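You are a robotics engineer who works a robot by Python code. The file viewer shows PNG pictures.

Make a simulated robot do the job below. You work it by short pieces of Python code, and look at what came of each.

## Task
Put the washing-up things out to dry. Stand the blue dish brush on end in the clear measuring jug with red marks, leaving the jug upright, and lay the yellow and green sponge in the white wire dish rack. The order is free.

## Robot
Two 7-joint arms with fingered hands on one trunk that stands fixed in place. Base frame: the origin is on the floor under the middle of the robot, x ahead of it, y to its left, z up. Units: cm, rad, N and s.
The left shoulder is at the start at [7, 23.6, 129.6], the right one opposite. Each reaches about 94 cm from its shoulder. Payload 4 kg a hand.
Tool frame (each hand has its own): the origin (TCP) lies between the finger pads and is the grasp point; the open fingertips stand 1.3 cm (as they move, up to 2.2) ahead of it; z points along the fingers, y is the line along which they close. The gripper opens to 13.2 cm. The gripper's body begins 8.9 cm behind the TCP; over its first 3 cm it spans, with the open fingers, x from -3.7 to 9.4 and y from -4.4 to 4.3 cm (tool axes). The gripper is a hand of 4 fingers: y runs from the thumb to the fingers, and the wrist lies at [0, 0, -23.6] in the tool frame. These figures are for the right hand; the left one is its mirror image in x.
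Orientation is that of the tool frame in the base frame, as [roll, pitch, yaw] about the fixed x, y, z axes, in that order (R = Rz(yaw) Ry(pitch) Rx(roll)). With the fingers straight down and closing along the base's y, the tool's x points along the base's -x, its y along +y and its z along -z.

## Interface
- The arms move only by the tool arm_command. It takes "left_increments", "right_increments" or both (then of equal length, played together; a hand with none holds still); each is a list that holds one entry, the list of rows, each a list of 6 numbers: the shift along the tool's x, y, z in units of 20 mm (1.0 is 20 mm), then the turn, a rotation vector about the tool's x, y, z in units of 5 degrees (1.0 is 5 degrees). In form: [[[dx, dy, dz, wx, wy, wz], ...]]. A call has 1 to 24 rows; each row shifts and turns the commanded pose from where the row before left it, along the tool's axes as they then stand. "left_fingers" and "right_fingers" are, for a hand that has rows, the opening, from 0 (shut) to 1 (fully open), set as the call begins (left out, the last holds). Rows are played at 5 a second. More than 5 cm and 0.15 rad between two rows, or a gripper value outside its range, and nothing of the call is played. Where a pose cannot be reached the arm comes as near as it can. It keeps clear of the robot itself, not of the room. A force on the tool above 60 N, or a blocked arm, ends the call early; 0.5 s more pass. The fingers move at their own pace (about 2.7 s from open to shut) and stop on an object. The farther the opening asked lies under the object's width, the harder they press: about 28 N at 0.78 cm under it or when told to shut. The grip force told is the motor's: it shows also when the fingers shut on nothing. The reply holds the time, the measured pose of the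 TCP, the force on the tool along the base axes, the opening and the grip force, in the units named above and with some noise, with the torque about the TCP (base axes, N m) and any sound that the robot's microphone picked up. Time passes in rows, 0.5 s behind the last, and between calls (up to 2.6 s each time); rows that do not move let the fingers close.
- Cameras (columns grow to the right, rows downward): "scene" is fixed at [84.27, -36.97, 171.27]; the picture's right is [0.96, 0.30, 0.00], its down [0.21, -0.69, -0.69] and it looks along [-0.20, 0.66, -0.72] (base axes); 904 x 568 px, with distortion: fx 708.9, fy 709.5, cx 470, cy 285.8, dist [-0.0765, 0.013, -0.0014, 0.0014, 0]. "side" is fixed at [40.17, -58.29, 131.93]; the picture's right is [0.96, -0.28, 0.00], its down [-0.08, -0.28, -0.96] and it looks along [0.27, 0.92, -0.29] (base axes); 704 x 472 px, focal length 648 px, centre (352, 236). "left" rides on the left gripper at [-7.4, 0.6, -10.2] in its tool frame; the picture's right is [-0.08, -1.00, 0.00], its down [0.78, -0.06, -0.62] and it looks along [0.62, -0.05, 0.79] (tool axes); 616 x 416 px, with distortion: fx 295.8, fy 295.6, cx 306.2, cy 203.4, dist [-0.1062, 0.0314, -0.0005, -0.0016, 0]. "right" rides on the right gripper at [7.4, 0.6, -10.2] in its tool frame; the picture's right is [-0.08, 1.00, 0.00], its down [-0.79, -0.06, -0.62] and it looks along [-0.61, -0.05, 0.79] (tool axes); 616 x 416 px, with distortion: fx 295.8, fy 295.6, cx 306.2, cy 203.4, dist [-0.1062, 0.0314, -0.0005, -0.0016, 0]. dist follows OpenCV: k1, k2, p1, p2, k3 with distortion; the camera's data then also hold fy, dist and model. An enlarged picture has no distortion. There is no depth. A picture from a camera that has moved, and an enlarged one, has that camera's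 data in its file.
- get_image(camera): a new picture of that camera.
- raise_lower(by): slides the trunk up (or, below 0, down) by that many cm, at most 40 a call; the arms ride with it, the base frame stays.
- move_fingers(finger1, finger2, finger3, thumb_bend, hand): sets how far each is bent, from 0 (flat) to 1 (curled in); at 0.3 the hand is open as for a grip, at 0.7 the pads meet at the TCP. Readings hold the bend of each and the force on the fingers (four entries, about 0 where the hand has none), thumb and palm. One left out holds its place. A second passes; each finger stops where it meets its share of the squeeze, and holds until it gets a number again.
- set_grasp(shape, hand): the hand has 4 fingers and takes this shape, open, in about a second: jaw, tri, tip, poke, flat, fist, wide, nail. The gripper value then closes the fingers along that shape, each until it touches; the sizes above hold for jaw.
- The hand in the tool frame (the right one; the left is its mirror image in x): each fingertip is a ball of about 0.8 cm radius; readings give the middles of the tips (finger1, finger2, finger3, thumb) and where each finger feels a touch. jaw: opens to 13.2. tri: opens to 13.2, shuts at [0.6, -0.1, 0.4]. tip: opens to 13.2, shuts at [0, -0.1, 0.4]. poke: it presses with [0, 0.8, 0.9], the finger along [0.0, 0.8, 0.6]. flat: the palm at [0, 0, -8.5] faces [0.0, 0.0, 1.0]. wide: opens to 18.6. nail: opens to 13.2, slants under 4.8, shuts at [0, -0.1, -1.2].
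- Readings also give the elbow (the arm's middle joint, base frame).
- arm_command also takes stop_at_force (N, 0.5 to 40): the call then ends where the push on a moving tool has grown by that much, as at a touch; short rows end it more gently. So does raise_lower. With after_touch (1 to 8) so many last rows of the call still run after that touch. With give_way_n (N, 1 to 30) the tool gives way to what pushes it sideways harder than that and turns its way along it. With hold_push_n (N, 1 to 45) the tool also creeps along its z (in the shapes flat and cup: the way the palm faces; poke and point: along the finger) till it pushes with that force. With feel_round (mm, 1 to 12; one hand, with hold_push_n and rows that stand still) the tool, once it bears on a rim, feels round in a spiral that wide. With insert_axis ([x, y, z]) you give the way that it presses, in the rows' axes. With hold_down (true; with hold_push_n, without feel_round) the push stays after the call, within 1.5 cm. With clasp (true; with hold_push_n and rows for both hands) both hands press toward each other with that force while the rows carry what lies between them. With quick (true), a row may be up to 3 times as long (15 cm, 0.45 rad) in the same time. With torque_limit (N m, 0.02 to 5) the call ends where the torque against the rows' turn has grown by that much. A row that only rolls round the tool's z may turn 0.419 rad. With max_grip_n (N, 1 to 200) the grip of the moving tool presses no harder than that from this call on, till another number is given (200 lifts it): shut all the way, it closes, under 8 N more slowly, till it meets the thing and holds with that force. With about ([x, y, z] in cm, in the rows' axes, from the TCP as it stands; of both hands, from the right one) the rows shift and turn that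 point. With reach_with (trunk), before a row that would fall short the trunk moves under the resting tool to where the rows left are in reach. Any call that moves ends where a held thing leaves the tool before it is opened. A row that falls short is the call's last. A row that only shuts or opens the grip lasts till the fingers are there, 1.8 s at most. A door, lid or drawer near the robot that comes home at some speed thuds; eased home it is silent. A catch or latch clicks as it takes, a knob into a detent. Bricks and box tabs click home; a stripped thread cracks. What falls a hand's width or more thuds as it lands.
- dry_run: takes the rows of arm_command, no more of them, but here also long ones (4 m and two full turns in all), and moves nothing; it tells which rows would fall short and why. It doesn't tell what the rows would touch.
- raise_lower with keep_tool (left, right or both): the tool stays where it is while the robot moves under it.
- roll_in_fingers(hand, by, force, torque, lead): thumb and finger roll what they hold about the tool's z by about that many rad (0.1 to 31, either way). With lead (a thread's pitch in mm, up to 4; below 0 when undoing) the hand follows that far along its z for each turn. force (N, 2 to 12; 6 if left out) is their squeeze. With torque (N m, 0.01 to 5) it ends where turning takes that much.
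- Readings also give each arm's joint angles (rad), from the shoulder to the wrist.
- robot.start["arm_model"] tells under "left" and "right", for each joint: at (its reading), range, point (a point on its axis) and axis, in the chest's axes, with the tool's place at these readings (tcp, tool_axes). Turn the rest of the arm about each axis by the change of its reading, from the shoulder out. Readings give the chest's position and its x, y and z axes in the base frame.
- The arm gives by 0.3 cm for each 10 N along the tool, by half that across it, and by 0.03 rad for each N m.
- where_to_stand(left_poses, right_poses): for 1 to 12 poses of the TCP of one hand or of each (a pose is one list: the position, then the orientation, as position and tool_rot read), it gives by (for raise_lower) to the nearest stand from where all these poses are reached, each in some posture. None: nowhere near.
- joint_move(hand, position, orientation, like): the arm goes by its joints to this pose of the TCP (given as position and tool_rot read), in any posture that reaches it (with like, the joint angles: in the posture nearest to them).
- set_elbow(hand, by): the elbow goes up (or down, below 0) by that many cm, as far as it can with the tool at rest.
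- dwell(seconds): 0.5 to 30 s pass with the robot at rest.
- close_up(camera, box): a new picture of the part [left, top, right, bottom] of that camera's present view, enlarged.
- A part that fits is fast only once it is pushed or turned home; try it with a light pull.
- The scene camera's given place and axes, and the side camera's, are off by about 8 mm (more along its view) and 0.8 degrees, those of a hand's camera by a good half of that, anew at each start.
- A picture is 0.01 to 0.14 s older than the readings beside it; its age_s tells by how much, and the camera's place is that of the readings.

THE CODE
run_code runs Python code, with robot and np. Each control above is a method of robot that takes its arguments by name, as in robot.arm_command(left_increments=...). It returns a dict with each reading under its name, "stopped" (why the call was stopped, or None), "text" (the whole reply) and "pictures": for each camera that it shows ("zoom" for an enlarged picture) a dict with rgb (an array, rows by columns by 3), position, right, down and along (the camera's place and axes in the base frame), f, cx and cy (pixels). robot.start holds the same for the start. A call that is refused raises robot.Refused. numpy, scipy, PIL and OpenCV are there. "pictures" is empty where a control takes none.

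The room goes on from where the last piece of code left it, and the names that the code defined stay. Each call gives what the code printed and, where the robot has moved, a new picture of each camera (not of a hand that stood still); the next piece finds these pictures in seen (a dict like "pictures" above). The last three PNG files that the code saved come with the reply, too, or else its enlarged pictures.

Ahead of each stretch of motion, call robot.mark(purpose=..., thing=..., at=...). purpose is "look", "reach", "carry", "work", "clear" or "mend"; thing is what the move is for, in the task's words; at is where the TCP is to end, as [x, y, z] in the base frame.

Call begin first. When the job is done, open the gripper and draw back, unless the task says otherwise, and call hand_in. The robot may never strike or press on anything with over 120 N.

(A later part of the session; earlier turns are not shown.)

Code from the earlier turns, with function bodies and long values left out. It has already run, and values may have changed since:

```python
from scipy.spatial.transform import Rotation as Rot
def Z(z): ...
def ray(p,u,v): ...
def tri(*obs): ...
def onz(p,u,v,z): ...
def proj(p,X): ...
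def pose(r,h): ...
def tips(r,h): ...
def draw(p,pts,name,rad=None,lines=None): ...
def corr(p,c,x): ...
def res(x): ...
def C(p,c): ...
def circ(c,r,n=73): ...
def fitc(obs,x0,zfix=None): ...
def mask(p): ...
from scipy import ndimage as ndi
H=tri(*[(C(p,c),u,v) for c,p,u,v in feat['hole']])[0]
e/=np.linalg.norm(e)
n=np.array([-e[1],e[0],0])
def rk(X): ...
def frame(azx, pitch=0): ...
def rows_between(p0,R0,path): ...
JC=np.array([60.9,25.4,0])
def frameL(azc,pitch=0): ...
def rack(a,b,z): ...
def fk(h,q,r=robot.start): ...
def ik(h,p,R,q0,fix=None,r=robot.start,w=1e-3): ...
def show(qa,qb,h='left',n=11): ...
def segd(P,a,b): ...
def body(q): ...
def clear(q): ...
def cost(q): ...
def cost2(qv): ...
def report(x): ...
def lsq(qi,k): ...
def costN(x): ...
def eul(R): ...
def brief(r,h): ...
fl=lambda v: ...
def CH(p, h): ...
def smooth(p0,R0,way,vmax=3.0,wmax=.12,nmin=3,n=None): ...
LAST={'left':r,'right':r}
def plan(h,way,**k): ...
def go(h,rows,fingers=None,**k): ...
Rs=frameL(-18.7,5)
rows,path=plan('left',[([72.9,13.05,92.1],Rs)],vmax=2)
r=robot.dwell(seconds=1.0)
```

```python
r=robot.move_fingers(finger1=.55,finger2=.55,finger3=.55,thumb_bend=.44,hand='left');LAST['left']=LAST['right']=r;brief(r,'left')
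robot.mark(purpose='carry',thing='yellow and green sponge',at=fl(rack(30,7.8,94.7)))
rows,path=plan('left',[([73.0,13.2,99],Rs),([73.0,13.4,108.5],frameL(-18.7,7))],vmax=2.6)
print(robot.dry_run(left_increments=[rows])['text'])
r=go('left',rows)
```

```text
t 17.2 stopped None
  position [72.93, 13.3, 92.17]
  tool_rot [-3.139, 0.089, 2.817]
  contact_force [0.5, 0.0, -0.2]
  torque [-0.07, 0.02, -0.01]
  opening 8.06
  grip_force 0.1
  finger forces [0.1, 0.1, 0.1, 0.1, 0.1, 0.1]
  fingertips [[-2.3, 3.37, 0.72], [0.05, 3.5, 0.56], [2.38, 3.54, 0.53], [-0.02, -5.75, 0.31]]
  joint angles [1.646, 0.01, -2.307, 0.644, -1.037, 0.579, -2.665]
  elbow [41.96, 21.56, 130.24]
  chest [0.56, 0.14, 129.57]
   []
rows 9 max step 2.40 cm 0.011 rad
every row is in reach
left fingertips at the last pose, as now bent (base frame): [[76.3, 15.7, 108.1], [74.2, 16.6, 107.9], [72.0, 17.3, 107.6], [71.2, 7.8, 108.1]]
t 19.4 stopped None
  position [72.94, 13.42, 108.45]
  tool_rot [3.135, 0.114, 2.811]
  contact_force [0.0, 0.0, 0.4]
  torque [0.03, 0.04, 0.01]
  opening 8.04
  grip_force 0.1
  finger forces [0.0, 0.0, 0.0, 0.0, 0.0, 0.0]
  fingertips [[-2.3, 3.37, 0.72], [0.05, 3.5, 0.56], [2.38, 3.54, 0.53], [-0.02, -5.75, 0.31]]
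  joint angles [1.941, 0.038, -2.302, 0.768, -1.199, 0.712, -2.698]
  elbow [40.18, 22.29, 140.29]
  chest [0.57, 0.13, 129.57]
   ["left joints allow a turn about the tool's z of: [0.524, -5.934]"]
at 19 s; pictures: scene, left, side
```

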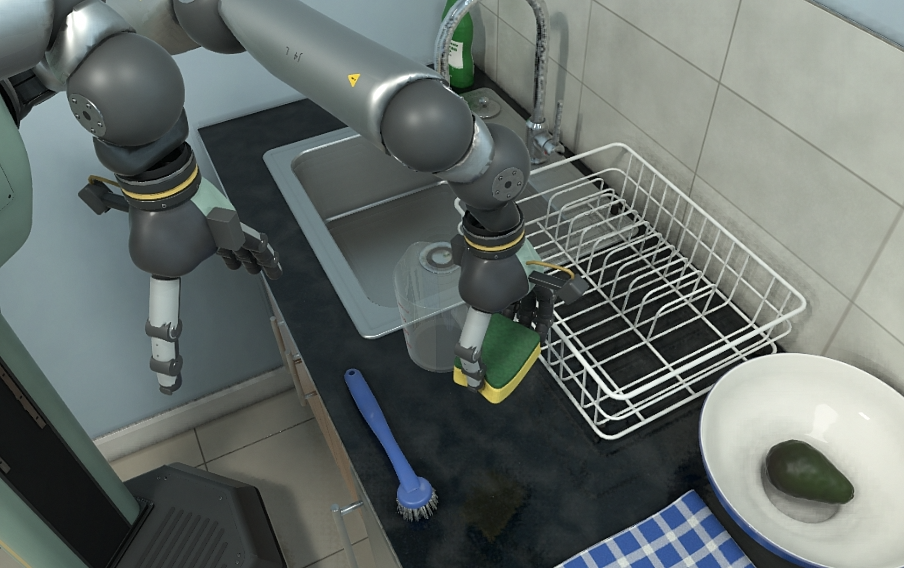

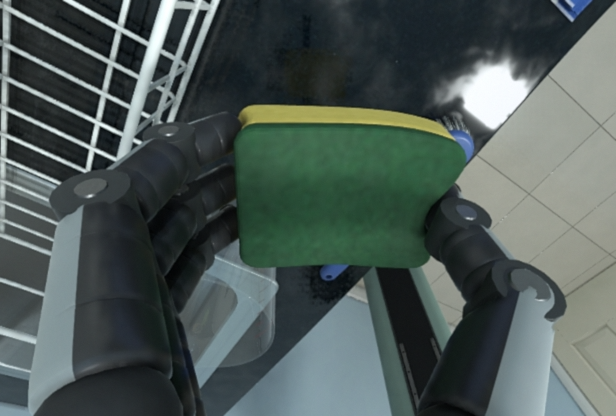

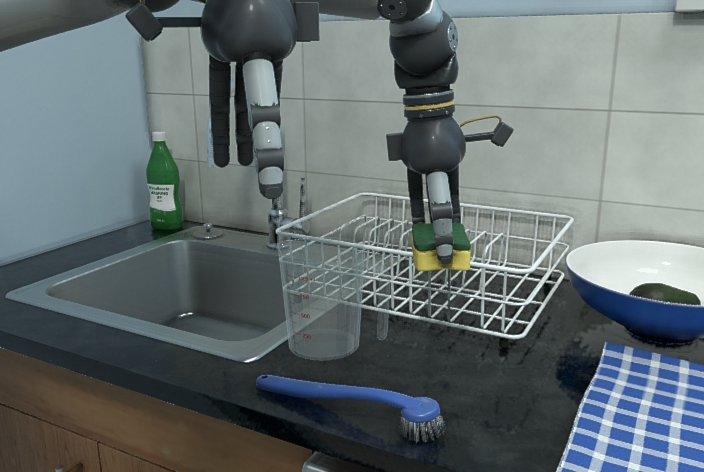

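```python
Rr=frameL(45.3,6)
rows,path=plan('left',[([72.6,26,110],frameL(12,8)),(rack(29.5,7.4,108),frameL(43,8)),(rack(30,7.8,102),frameL(45.3,7)),(rack(30,7.9,96.5),Rr)],vmax=3)
d=robot.dry_run(left_increments=[rows]);print(d['text'])
for p,R in path:print(p,rk(p))
if 'every row' in d['text']:r=go('left',rows)
```

```text
rows 16 max step 3.61 cm 0.131 rad
every row is in reach
left fingertips at the last pose, as now bent (base frame): [[70.1, 44.9, 96.0], [68.5, 43.4, 95.8], [66.9, 41.7, 95.5], [75.1, 36.8, 96.1]]
[ 72.94  14.01 108.6 ] [  9.49  -9.86 108.6 ]
[ 72.92  15.8  109.  ] [ 10.76  -8.6  109.  ]
[ 72.87  18.44 109.46] [ 12.66  -6.75 109.46]
[ 72.79  21.12 109.78] [ 14.59  -4.91 109.78]
[ 72.69  23.82 109.96] [ 16.57  -3.05 109.96]
[ 72.57  26.58 110.  ] [ 18.59  -1.18 110.  ]
[ 72.28  29.84 109.89] [ 21.09   0.94 109.89]
[ 71.84  33.42 109.62] [ 23.91   3.17 109.62]
[ 71.38  36.74 109.2 ] [ 26.58   5.21 109.2 ]
[ 71.    39.25 108.63] [ 28.61   6.73 108.63]
[ 70.83  40.4  107.89] [ 29.54   7.43 107.89]
[ 70.78  40.8  105.34] [ 29.85   7.68 105.34]
[ 70.76  40.99 101.97] [ 30.     7.8  101.97]
[70.78 41.04 99.11] [30.02  7.85 99.11]
[70.82 41.06 97.15] [30.01  7.89 97.15]
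[70.83 41.06 96.5 ] [30.   7.9 96.5]
t 23.8 stopped None
  position [71.09, 40.78, 96.5]
  tool_rot [-3.139, 0.105, -2.351]
  contact_force [0.3, 1.3, 0.0]
  torque [0.01, 0.02, 0.02]
  opening 8.04
  grip_force 0.0
  finger forces [0.0, 0.1, 0.0, 0.1, 0.0, 0.0]
  fingertips [[-2.3, 3.37, 0.72], [0.05, 3.5, 0.56], [2.38, 3.54, 0.53], [-0.02, -5.75, 0.31]]
  joint angles [1.702, 0.447, -2.18, 0.675, -1.234, 0.407, -2.061]
  elbow [39.69, 36.24, 132.26]
  chest [0.54, 0.1, 129.76]
   ["left joints allow a turn about the tool's z of: [1.222, -5.585]"]
at 24 s; pictures: scene, left, side
```

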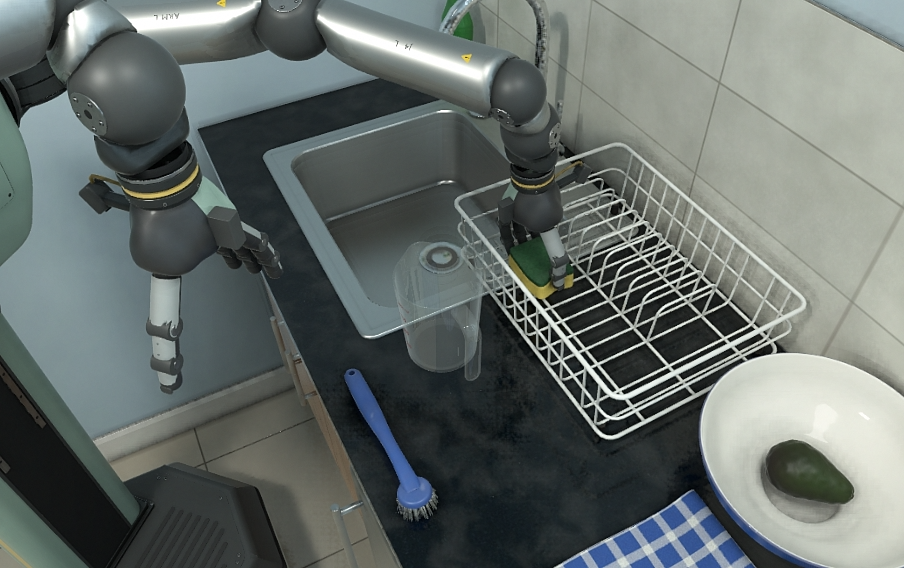

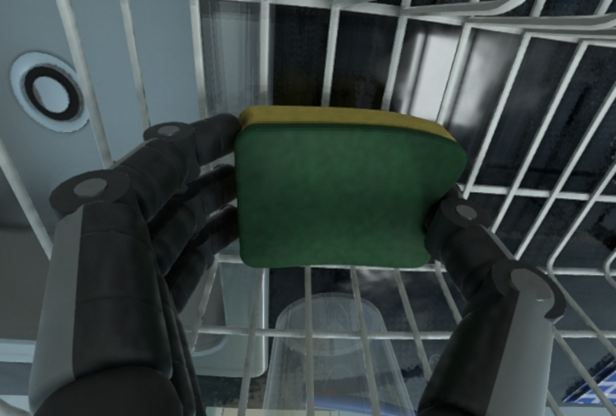

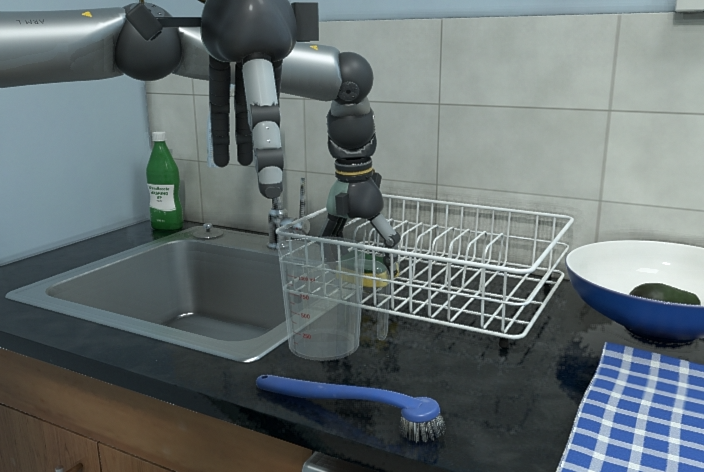

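```python
p,R=pose(r,'left')
rows,path=plan('left',[([p[0],p[1],94.6],R)],n=4)
r=go('left',rows)
robot.mark(purpose='clear',thing='yellow and green sponge',at=[44,45,117])
r=go('left',[[0]*6]*3,fingers=0.95,max_grip_n=200)
```

```text
rows 4 max step 0.71 cm 0.000 rad
t 25.2 stopped None
  position [70.96, 40.96, 94.47]
  tool_rot [-3.137, 0.105, -2.353]
  contact_force [0.5, -0.1, 1.2]
  torque [0.0, -0.02, 0.03]
  opening 8.04
  grip_force 0.1
  finger forces [0.1, 0.0, 0.0, 0.0, 0.0, 0.0]
  fingertips [[-2.3, 3.37, 0.72], [0.05, 3.5, 0.56], [2.38, 3.54, 0.53], [-0.02, -5.75, 0.31]]
  joint angles [1.663, 0.436, -2.185, 0.648, -1.203, 0.41, -2.059]
  elbow [39.5, 35.82, 130.88]
  chest [0.52, 0.11, 129.77]
   ["left joints allow a turn about the tool's z of: [1.222, -5.411]"]
t 26.9 stopped None
  position [70.97, 40.97, 94.45]
  tool_rot [-3.139, 0.105, -2.353]
  contact_force [0.5, 0.2, -0.4]
  torque [-0.02, 0.03, -0.02]
  opening 12.61
  grip_force 0.1
  finger forces [0.0, 0.0, 0.0, 0.1, 0.0, 0.1]
  fingertips [[-2.28, 7.12, 0.58], [0.1, 7.14, 0.49], [2.22, 7.09, 0.5], [-0.04, -7.27, 0.44]]
  joint angles [1.662, 0.436, -2.187, 0.646, -1.203, 0.41, -2.059]
  elbow [39.5, 35.82, 130.88]
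  chest [0.54, 0.11, 129.76]
   ["left joints allow a turn about the tool's z of: [1.222, -5.411]"]
at 27 s; pictures: scene, left, side
```

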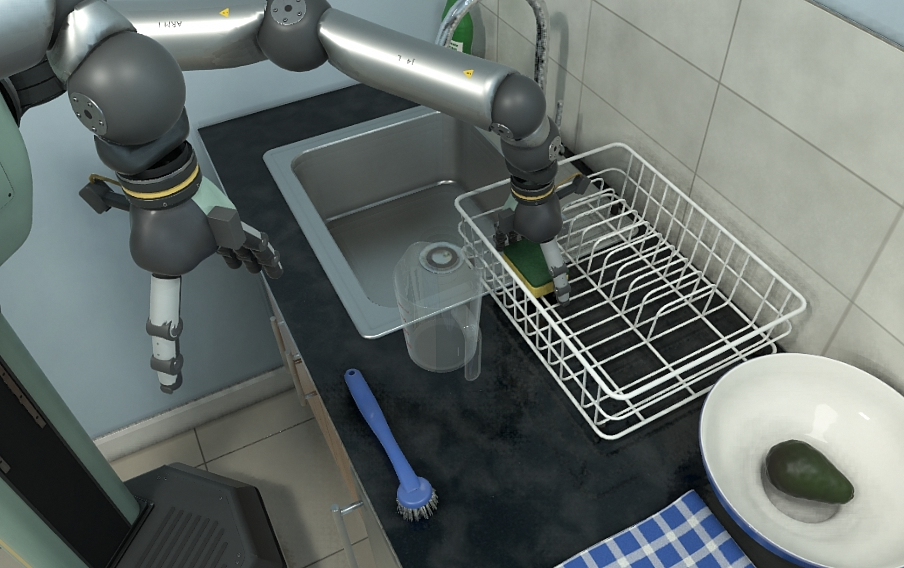

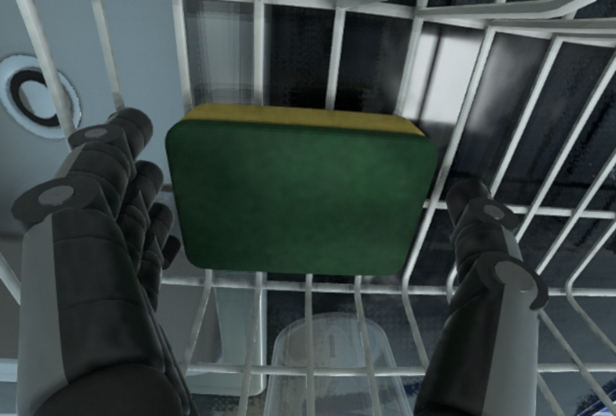

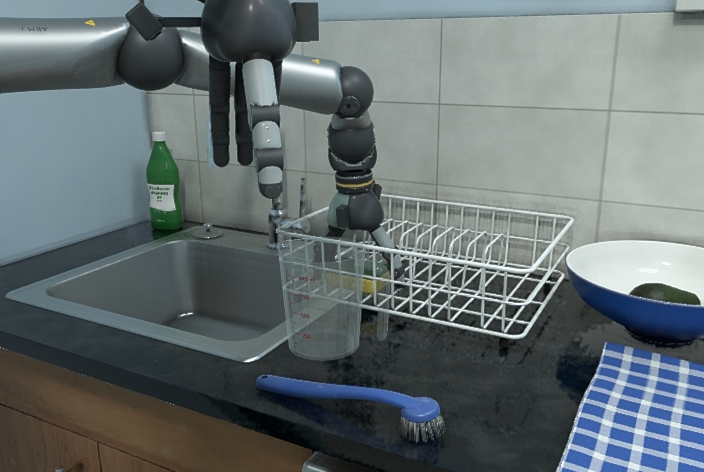

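```python
p,R=pose(r,'left')
rows,path=plan('left',[(p+[-.2,0,8],frameL(45.3,7)),(p+[-1.5,0,15.5],frameL(44,9)),([58,42,116],frameL(32,10)),([45,44,117],frameL(20,10))],vmax=3.2)
d=robot.dry_run(left_increments=[rows]);print(d['text'])
if 'every row' in d['text']:r=go('left',rows)
```

```text
rows 16 max step 3.46 cm 0.059 rad
left hand would fall short: row 15, 16 (row 15: joint 3, 5 at its end (1 is at the shoulder); short by 1.2 cm and 0.017 rad; another posture of the arm reaches the last pose; with reach_with the robot looks for a place from which the rows are in reach)
left fingertips at the last pose, as now bent (base frame): [[44.7, 51.4, 116.8], [42.6, 50.6, 116.5], [40.4, 49.8, 116.1], [47.5, 37.1, 116.6]]
at 27 s; pictures: scene, side
```

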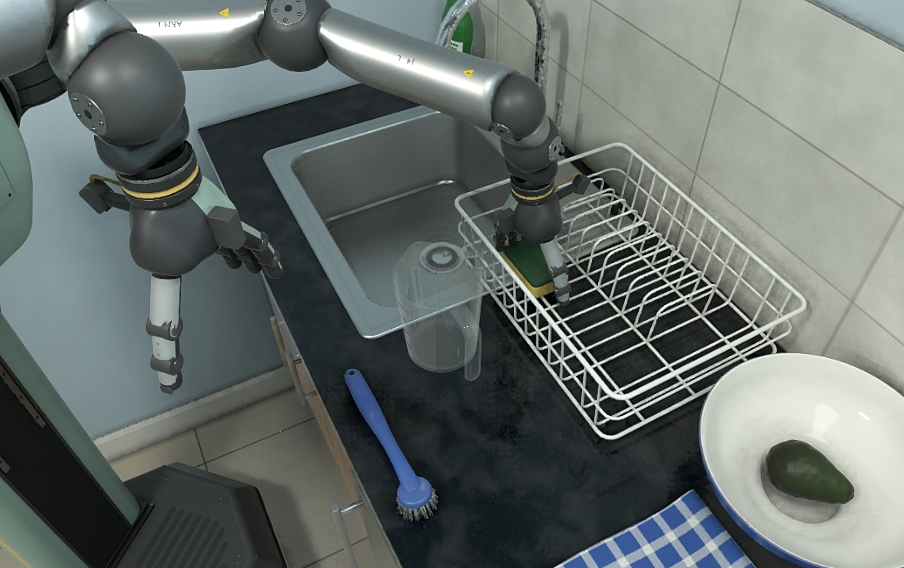

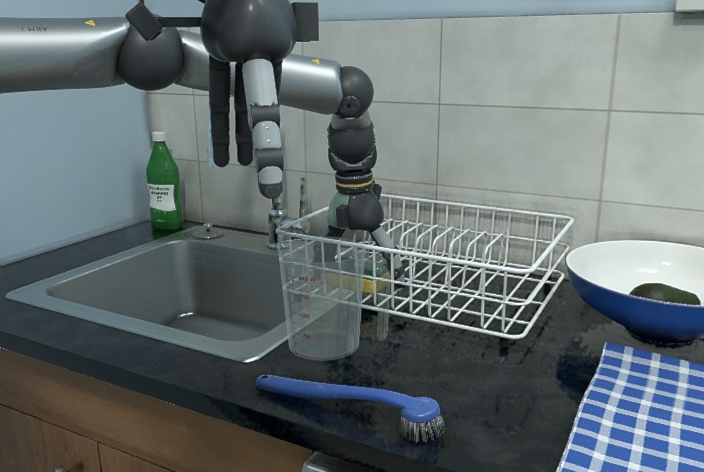

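```python
rows,path=plan('left',[(p+[-.2,0,8],frameL(45.3,7)),(p+[-1.5,0,15],frameL(44,9)),([59,42.5,113],frameL(32,10)),([49,44,114],frameL(20,10))],vmax=3.2)
d=robot.dry_run(left_increments=[rows]);print(d['text'])
robot.mark(purpose='clear',thing='yellow and green sponge',at=[49,44,114])
if 'every row' in d['text']:r=go('left',rows)
```

```text
rows 14 max step 3.65 cm 0.071 rad
every row is in reach
left fingertips at the last pose, as now bent (base frame): [[48.7, 51.4, 113.8], [46.5, 50.6, 113.5], [44.4, 49.8, 113.1], [51.5, 37.0, 113.6]]
t 30.9 stopped None
  position [48.86, 44.03, 114.07]
  tool_rot [-3.139, 0.176, -2.79]
  contact_force [0.6, 0.4, -0.2]
  torque [-0.02, 0.0, 0.01]
  opening 12.61
  grip_force 0.1
  finger forces [0.1, 0.1, 0.0, 0.0, 0.0, 0.0]
  fingertips [[-2.28, 7.12, 0.58], [0.1, 7.14, 0.49], [2.22, 7.09, 0.5], [-0.04, -7.27, 0.44]]
  joint angles [2.637, 1.117, -2.44, 1.918, -1.464, 0.271, -2.147]
  elbow [17.58, 53.72, 143.06]
  chest [0.4, 0.13, 129.44]
   ["left joints allow a turn about the tool's z of: [0.873, -5.061]"]
at 31 s; pictures: scene, left, side
```

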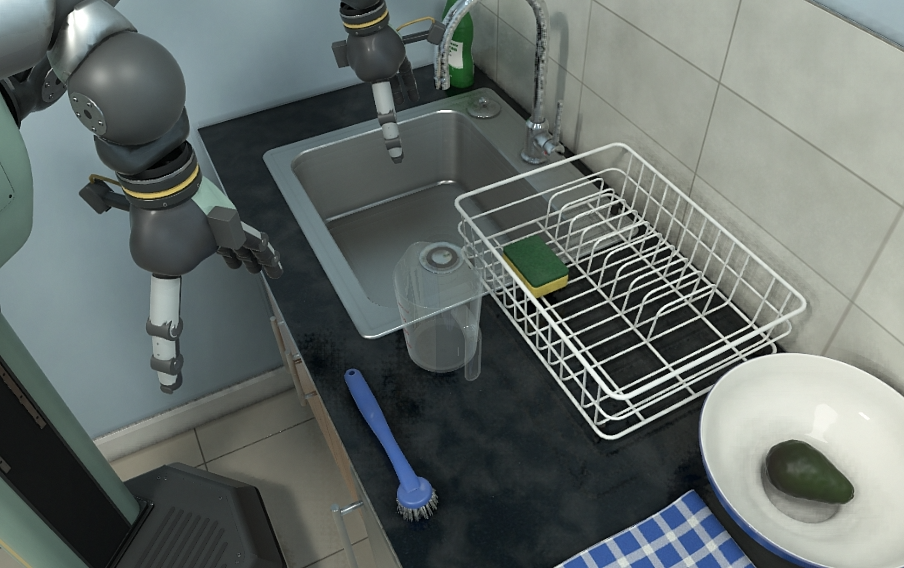

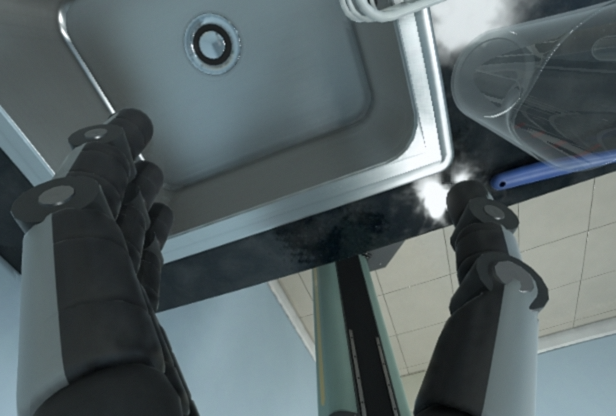

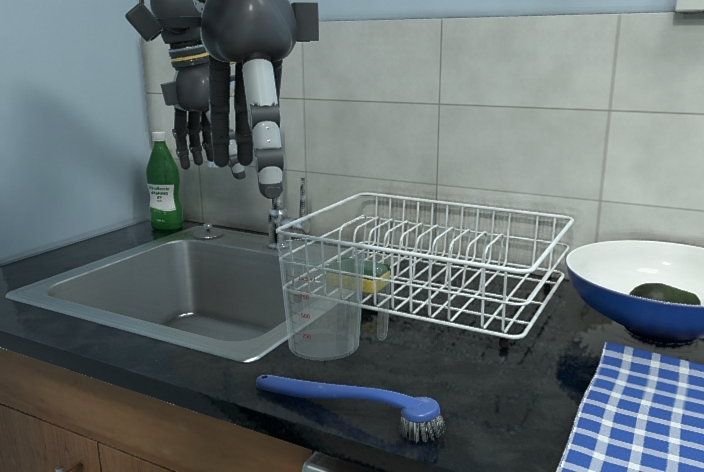

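```python
G=H*[1,1,0]+4.5*e+0.0*n+[0,0,91.55];RG=frame(134.2,-3);print(G)
robot.mark(purpose='reach',thing='blue dish brush',at=fl(G))
rows,path=plan('right',[([52.2,9.5,112],frame(146,-2)),(G+[-.3,-.4,12],frame(135.5,-3)),(G+[0,0,5],RG)],vmax=2.8)
pl,Rl=pose(r,'right')
u45=np.array([np.cos(np.radians(45)),np.sin(np.radians(45)),0]);RP=frame(45,70)
rest=[(G+[0,0,5],RG),(G,RG),(G+[0,0,12],RG),(JC+5.3*u45+[0,0,127],RP),(JC+5.3*u45+[0,0,109.5],RP),(JC-6*u45+[0,0,115],RP)]
print(robot.dry_run(right_increments=[rows_between(pl,Rl,rest)])['text'])
d=robot.dry_run(right_increments=[rows]);print(d['text'])
if 'every row' in d['text']:r=go('right',rows,fingers=0.42)
```

```text
[53.88 12.85 91.55]
rows 14 max step 2.80 cm 0.122 rad
every row is in reach
right fingertips at the last pose, as now bent (base frame): [[62.6, 16.8, 117.2], [62.0, 16.2, 115.0], [61.5, 15.7, 112.8], [51.4, 26.7, 115.0]]
every row is in reach
right fingertips at the last pose, as now bent (base frame): [[57.5, 19.6, 96.1], [59.1, 18.0, 96.2], [60.7, 16.3, 96.3], [48.4, 7.6, 96.2]]
t 34.6 stopped None
  position [53.77, 12.98, 96.65]
  tool_rot [-3.141, 0.053, 2.347]
  contact_force [-0.6, -0.5, 0.0]
  torque [0.04, -0.01, -0.01]
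  opening 5.53
  grip_force 0.1
  finger forces [0.1, 0.1, 0.1, 0.0, 0.1, 0.0]
  fingertips [[2.33, 3.57, 0.53], [-0.05, 3.56, 0.64], [-2.31, 3.64, 0.49], [0.02, -3.65, 0.29]]
  joint angles [1.847, -0.305, -2.086, 1.147, -1.152, 0.436, 2.272]
  elbow [38.54, -10.73, 136.79]
  chest [0.46, 0.33, 129.6]
   ["right joints allow a turn about the tool's z of: [0.873, -1.222]"]
at 35 s; pictures: scene, right, side
```

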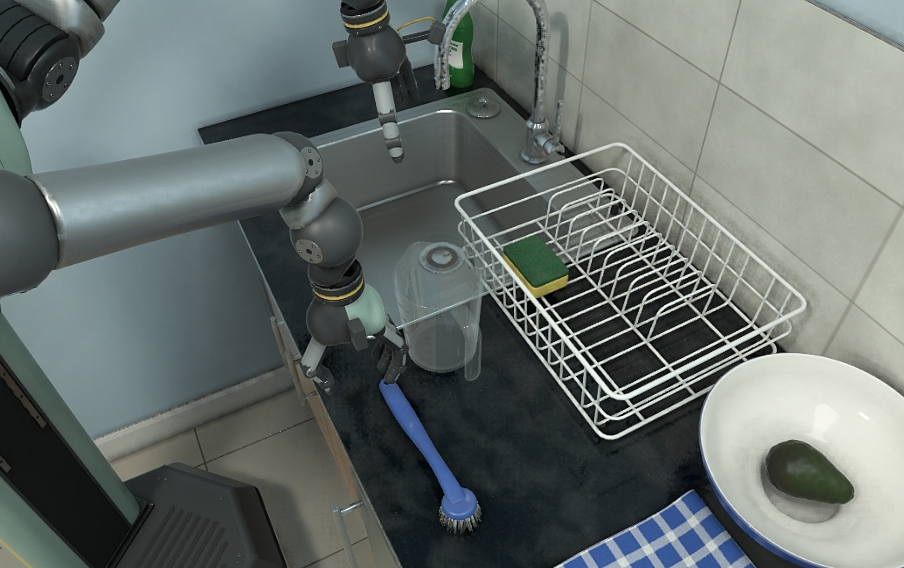

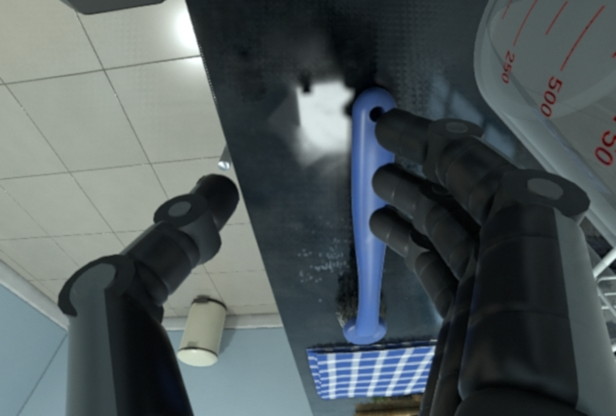

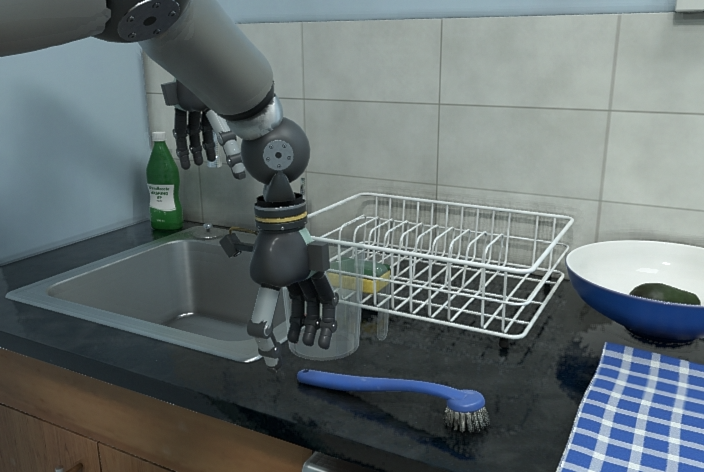

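```python
b1=C(robot.close_up(camera='scene',box=[320,340,560,540]),'scene')
b2=C(robot.close_up(camera='side',box=[265,320,505,460]),'side')
b3=CH(robot.close_up(camera='right',box=[200,70,540,360]),'right')
print(r['text'])
```

```text
time: 34.6
left_position: [48.87, 44.08, 114.05]
left_tool_rot: [-3.139, 0.176, -2.79]
left_contact_force: [0.1, 0.1, 0.2]
left_torque: [-0.01, 0.02, -0.02]
left_opening: 12.61
left_grip_force: 0.1
left_shape: jaw
left_bend: [0.32, 0.32, 0.32, 0.32]
left_finger forces: [0.0, 0.1, 0.0, 0.0, 0.1, 0.0]
left_fingertips: [[-2.28, 7.12, 0.58], [0.1, 7.14, 0.49], [2.22, 7.09, 0.5], [-0.04, -7.27, 0.44]]
left_joint angles: [2.637, 1.119, -2.438, 1.92, -1.464, 0.271, -2.145]
left_elbow: [17.58, 53.72, 143.06]
right_position: [53.77, 12.98, 96.65]
right_tool_rot: [-3.141, 0.053, 2.347]
right_contact_force: [-0.6, -0.5, 0.0]
right_torque: [0.04, -0.01, -0.01]
right_opening: 5.53
right_grip_force: 0.1
right_shape: jaw
right_bend: [0.53, 0.53, 0.53, 0.53]
right_finger forces: [0.1, 0.1, 0.1, 0.0, 0.1, 0.0]
right_fingertips: [[2.33, 3.57, 0.53], [-0.05, 3.56, 0.64], [-2.31, 3.64, 0.49], [0.02, -3.65, 0.29]]
right_joint angles: [1.847, -0.305, -2.086, 1.147, -1.152, 0.436, 2.272]
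right_elbow: [38.54, -10.73, 136.79]
right joints allow a turn about the tool's z of: [0.873, -1.222]
trunk travel left (down, up): [-77.5, 16.5]
chest position: [0.46, 0.33, 129.6]
chest axes: [[1.0, 0.0, -0.0034], [0.0, 1.0, -0.0023], [0.0034, 0.0023, 1.0]]
at 35 s; pictures: 070_zoom.png, 071_zoom.png, 072_zoom.png
```

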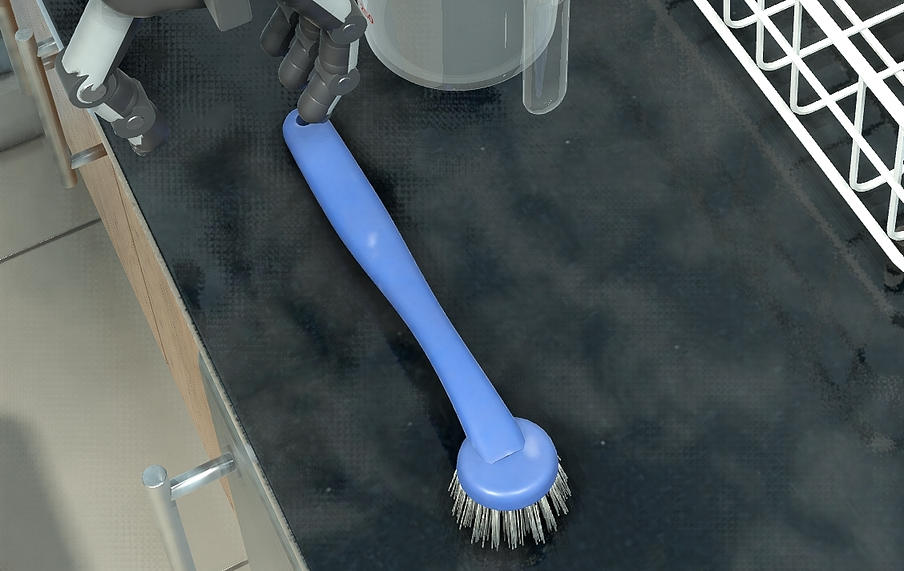

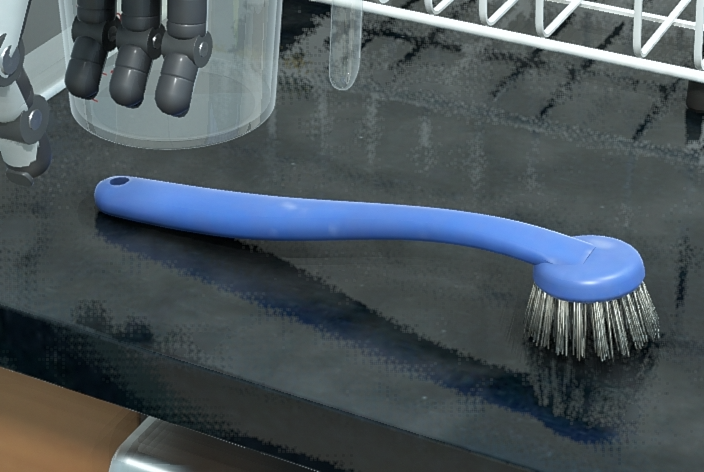

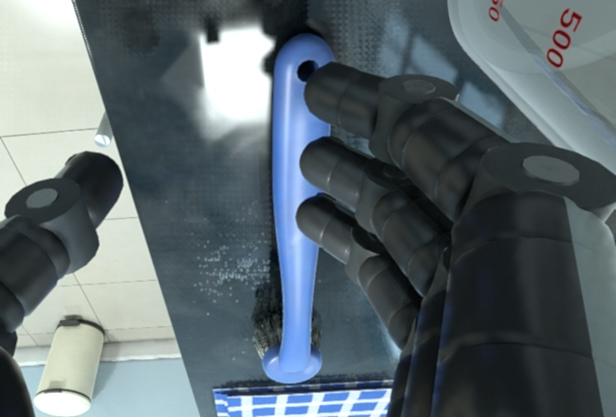

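```python
H2,er=tri((b1,303,120),(b2,120,181),(b3,308,71));print(H2,er)
HD2,er=tri((b1,507,461),(b2,589,258),(b3,292,372));print(HD2,er)
print(tri((b1,507,461),(b2,589,258)), onz(b3,308,71,91.35))
def centreline(H,e,views,ss):
    n=np.array([-e[1],e[0],0]);M=[ndi.binary_fill_holes(mask(p)) for p in views];out=[]
    for s in ss:
        a,b=np.meshgrid(np.arange(-4,4,.05),np.arange(89,97,.05));P=H*[1,1,0]+s*e+a.ravel()[:,None]*n+b.ravel()[:,None]*np.array([0,0,1])
        ok=np.ones(len(P),bool)
        for p,m in zip(views,M):
            q=np.round(proj(p,P)).astype(int);q[:,0]=q[:,0].clip(0,m.shape[1]-1);q[:,1]=q[:,1].clip(0,m.shape[0]-1);ok&=m[q[:,1],q[:,0]]
        if ok.any():print(s,'lat %.2f [%.2f %.2f] z %.2f [%.2f %.2f]'%(a.ravel()[ok].mean(),a.ravel()[ok].min(),a.ravel()[ok].max(),b.ravel()[ok].mean(),b.ravel()[ok].min(),b.ravel()[ok].max()))
e2=(HD2-H2)*[1,1,0];print(np.linalg.norm(e2));e2/=np.linalg.norm(e2);az2=np.degrees(np.arctan2(-e2[1],-e2[0]));print(az2)
centreline(H2,e2,[b1,b2,b3],[2.5,4.5,6.5,8.5,12,15])
G=H2*[1,1,0]+4.5*e2+[0,0,91.55];RG=frame(az2,-3);print(G,'jug centre in tool',RG.T@(JC+[0,0,104.7]-G),'jug handle',RG.T@(np.array([67.3,17.6,100])-G))
p,R=pose(r,'right');print('jug centre in tool now',R.T@(JC+[0,0,104.7]-p))
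X=onz(b3,304,125,91.9);print('handle middle from hand cam',RG.T@(X-G))
```

```text
[56.08 15.97 91.32] [0.07 0.03 0.06]
[71.34  0.65 93.7 ] [0.06 0.22 0.2 ]
(array([71.31,  0.8 , 93.41]), array([0.05, 0.05])) [56.1  16.02 91.35]
21.6230142490252
134.87312128449523
2.5 lat -0.33 [-1.50 1.10] z 91.15 [89.50 92.75]
4.5 lat -0.39 [-1.50 1.80] z 91.15 [89.00 93.00]
6.5 lat -0.26 [-1.40 1.25] z 91.53 [90.10 93.15]
8.5 lat -0.54 [-1.25 0.35] z 92.10 [90.75 93.40]
12 lat 0.14 [-0.95 1.35] z 92.51 [91.15 93.85]
15 lat 0.18 [-0.90 1.35] z 93.09 [91.70 94.40]
[59.26 12.78 91.55] jug centre in tool [  7.08  10.07 -13.54] jug handle [-2.7   9.1  -8.32]
jug centre in tool now [ 3.44 13.78 -8.25]
handle middle from hand cam [ 2.33 -0.06 -0.47]
at 35 s; pictures: none, as the robot has not moved
```

```python
def onplane(pic,u,v,p,R,axis,val):
    o,d=ray(pic,u,v);o=R.T@(o-p);d=R.T@d;return o+d*(val-o[axis])/d[axis]
p,R=pose(r,'right')
for nm,u,v,x in[('PIP disc',551,169,3.25),('DIP disc',419,88,3.15),('PIP outer',614,172,2.6),('thumb DIP',42,198,.9)]:print(nm,onplane(b3,u,v,p,R,0,x))
k1=C(robot.close_up(camera='scene',box=[290,265,440,400]),'scene')
k2=C(robot.close_up(camera='side',box=[215,210,365,375]),'side')
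```

```text
PIP disc [ 3.25  5.35 -5.14]
DIP disc [ 3.15  4.73 -1.82]
PIP outer [ 2.6  7.1 -4.5]
thumb DIP [ 0.9  -4.57 -2.07]
at 35 s; pictures: 073_zoom.png, 074_zoom.png
```

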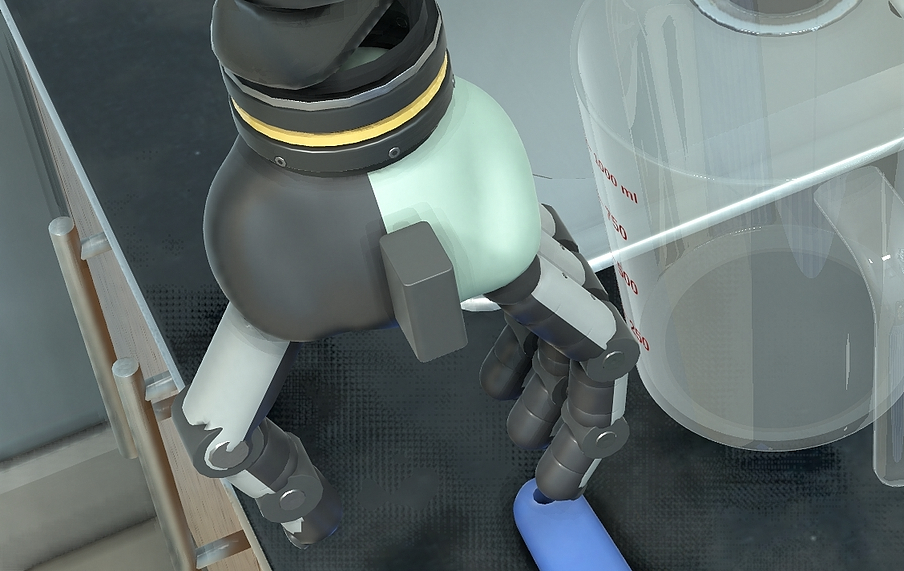

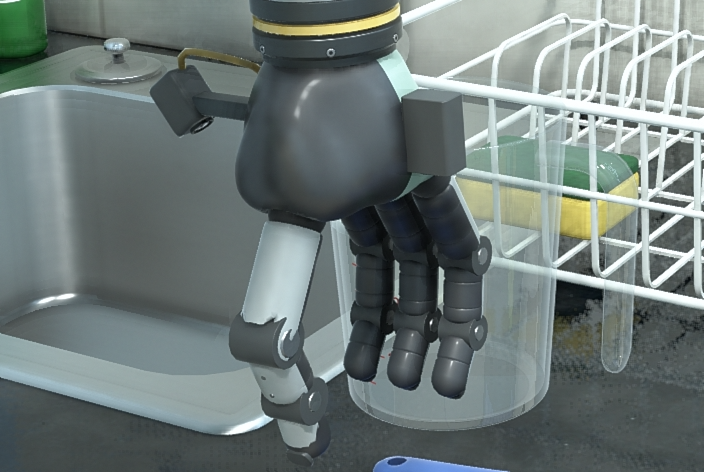

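```python
for nm,a,b in[('f3 PIP',(617,359),(483,256)),('f3 DIP',(607,437),(478,331)),('th PIP',(226,457),(287,342)),('th DIP',(294,501),(316,400))]:
    X,er=tri((k1,*a),(k2,*b));print(nm,R.T@(X-p),er)
def jugr(z):return 5.02+(z-90)/14.7*.93
def gap(Gp,Rg,ky):
    pts=np.array([[3.25,ky+.85,-4.9],[2.3,ky+1.05,-4.9],[3.2,ky+.2,-1.8],[3.7,4.3,-9.5]])@Rg.T+Gp
    return np.hypot(pts[:,0]-60.9,pts[:,1]-25.4)-jugr(pts[:,2])
for s in(4.5,5.,5.5):
    for ky in(5.4,4.9):
        for roll in(0,5):
            Rg=RG@Rot.from_euler('x',-roll,degrees=True).as_matrix();Gp=H2*[1,1,0]+s*e2+[0,0,91.55]
            print(s,ky,roll,gap(Gp,Rg,ky),Rg[:,2])
```

```text
f3 PIP [-3.31  5.51 -4.53] [0. 0.]
f3 DIP [-3.25  4.86 -1.25] [0.01 0.01]
th PIP [-1.3  -5.99 -4.69] [0.07 0.07]
th DIP [-1.23 -4.42 -1.58] [0.03 0.03]
4.5 5.4 0 [0.32 0.94 1.11 1.09] [ 0.04 -0.04 -1.  ]
4.5 5.4 5 [0.57 1.15 1.19 1.79] [ 0.1   0.02 -0.99]
4.5 4.9 0 [0.66 1.23 1.48 1.09] [ 0.04 -0.04 -1.  ]
4.5 4.9 5 [0.94 1.47 1.56 1.79] [ 0.1   0.02 -0.99]
5.0 5.4 0 [0.7  1.35 1.48 1.36] [ 0.04 -0.04 -1.  ]
5.0 5.4 5 [0.94 1.55 1.55 2.04] [ 0.1   0.02 -0.99]
5.0 4.9 0 [1.02 1.63 1.82 1.36] [ 0.04 -0.04 -1.  ]
5.0 4.9 5 [1.28 1.85 1.9  2.04] [ 0.1   0.02 -0.99]
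5.5 5.4 0 [1.1  1.78 1.86 1.66] [ 0.04 -0.04 -1.  ]
5.5 5.4 5 [1.32 1.96 1.92 2.31] [ 0.1   0.02 -0.99]
5.5 4.9 0 [1.4  2.05 2.18 1.66] [ 0.04 -0.04 -1.  ]
5.5 4.9 5 [1.65 2.25 2.26 2.31] [ 0.1   0.02 -0.99]
at 35 s; pictures: none, as the robot has not moved
```

```python
RG=frame(az2,-3)@Rot.from_euler('x',-3,degrees=True).as_matrix()
yv=np.array([RG[0,1],RG[1,1],0])
G=H2*[1,1,0]+5.1*e2-0.1*yv+[0,0,91.6];print(G)
robot.mark(purpose='reach',thing='blue dish brush',at=fl(G))
rows,path=plan('right',[(G-1.9*yv-0.6*e2+[0,0,4.5],RG),(G-0.1*yv+[0,0,2.6],RG),(G,RG)],vmax=1.6)
print(min(gap(a,b,5.05).min() for a,b in path))
d=robot.dry_run(right_increments=[rows]);print(d['text'])
if 'every row' in d['text']:r=go('right',rows,fingers=0.33)
k3=CH(robot.close_up(camera='right',box=[190,70,450,290]),'right')
k2=C(robot.close_up(camera='side',box=[275,320,405,405]),'side')
```

```text
[59.61 12.29 91.6 ]
rows 9 max step 1.52 cm 0.020 rad
1.1162745002966687
every row is in reach
right fingertips at the last pose, as now bent (base frame): [[60.6, 16.3, 91.2], [62.2, 14.7, 91.4], [63.8, 13.0, 91.5], [57.0, 9.5, 91.1]]
t 36.8 stopped None
  position [59.77, 12.33, 91.62]
  tool_rot [3.088, 0.055, 2.35]
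  contact_force [-0.4, -0.2, 1.9]
  torque [-0.02, 0.07, -0.01]
  opening 4.24
  grip_force 0.0
  finger forces [0.0, 0.0, 0.0, 0.0, 1.9, 0.0]
  fingertips [[2.25, 2.94, 0.62], [0.03, 3.02, 0.62], [-2.21, 3.01, 0.62], [-0.04, -3.05, 0.47]]
  joint angles [1.676, -0.353, -2.161, 0.843, -1.114, 0.403, 2.075]
  elbow [38.64, -9.05, 131.42]
  chest [0.36, 0.39, 129.78]
   ["right joints allow a turn about the tool's z of: [1.396, -5.411]"]
at 37 s; pictures: scene, right, side, 077_zoom.png, 078_zoom.png
```

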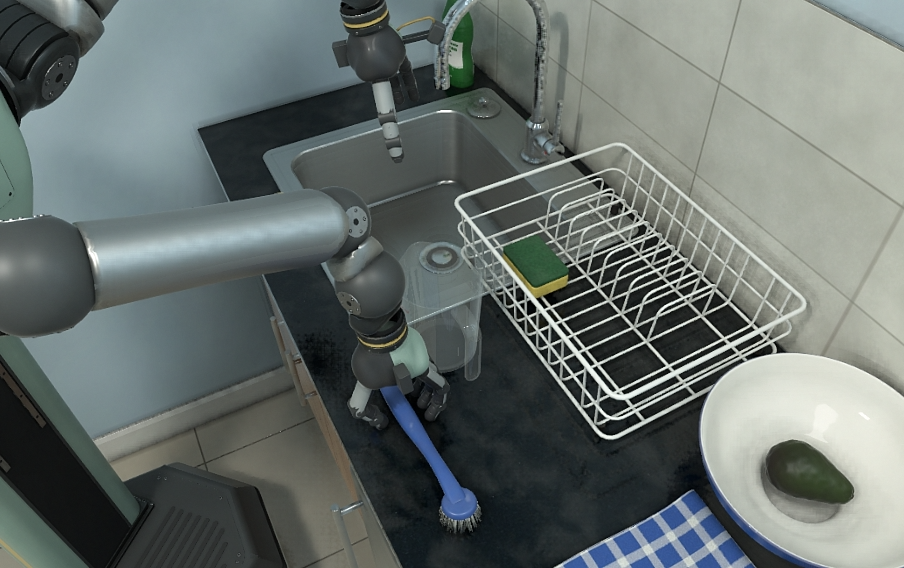

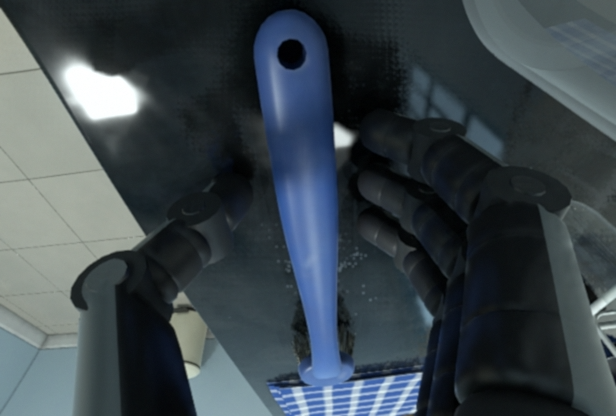

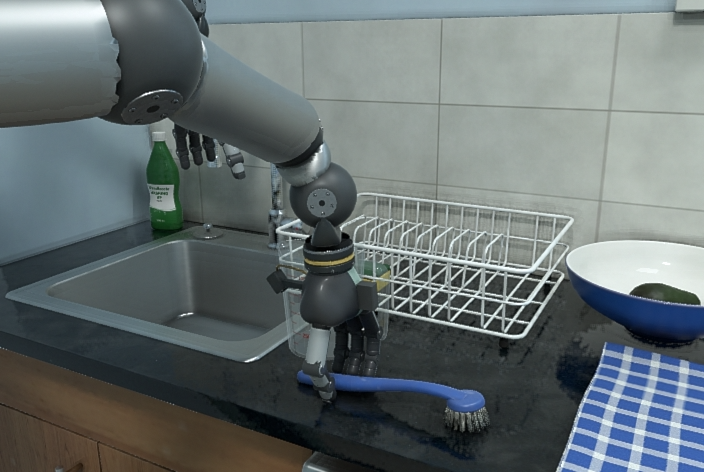

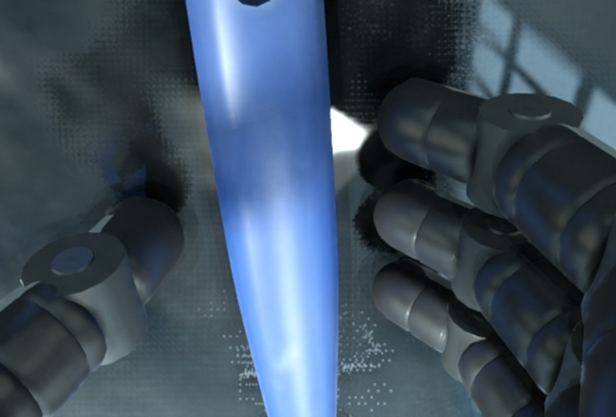

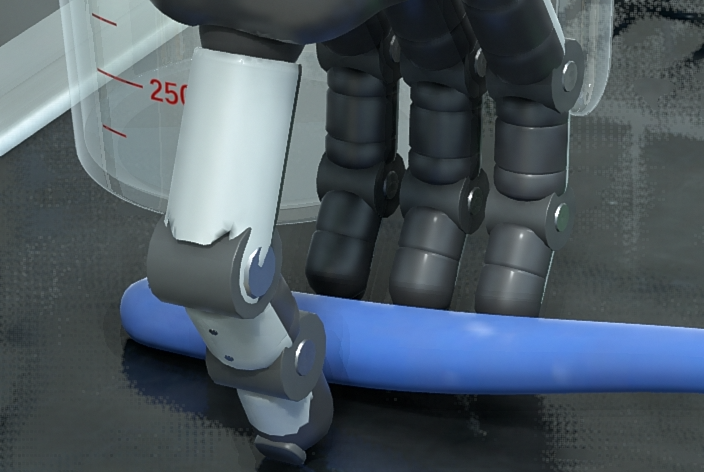

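```python
r=go('right',[[0,0,-.06,0,0,0]]+[[0]*6]*5,fingers=0.0,max_grip_n=20)
k3=CH(robot.close_up(camera='right',box=[190,70,450,290]),'right')
k2=C(robot.close_up(camera='side',box=[275,320,405,405]),'side')
```

```text
t 38.3 stopped None
  position [59.78, 12.31, 91.6]
  tool_rot [3.088, 0.055, 2.35]
  contact_force [0.0, -2.1, 0.0]
  torque [0.0, 0.04, 0.03]
  opening 2.07
  grip_force 19.8
  finger forces [5.9, 5.9, 5.6, 0.1, 17.4, 0.0]
  fingertips [[2.29, 1.54, 0.53], [0.01, 1.77, 0.55], [-2.25, 1.6, 0.5], [0.0, -1.97, 0.28]]
  joint angles [1.676, -0.351, -2.157, 0.848, -1.114, 0.4, 2.077]
  elbow [38.67, -9.25, 131.1]
  chest [0.41, 0.37, 129.77]
   ["right joints allow a turn about the tool's z of: [1.222, -5.411]"]
at 38 s; pictures: scene, right, side, 081_zoom.png, 082_zoom.png
```

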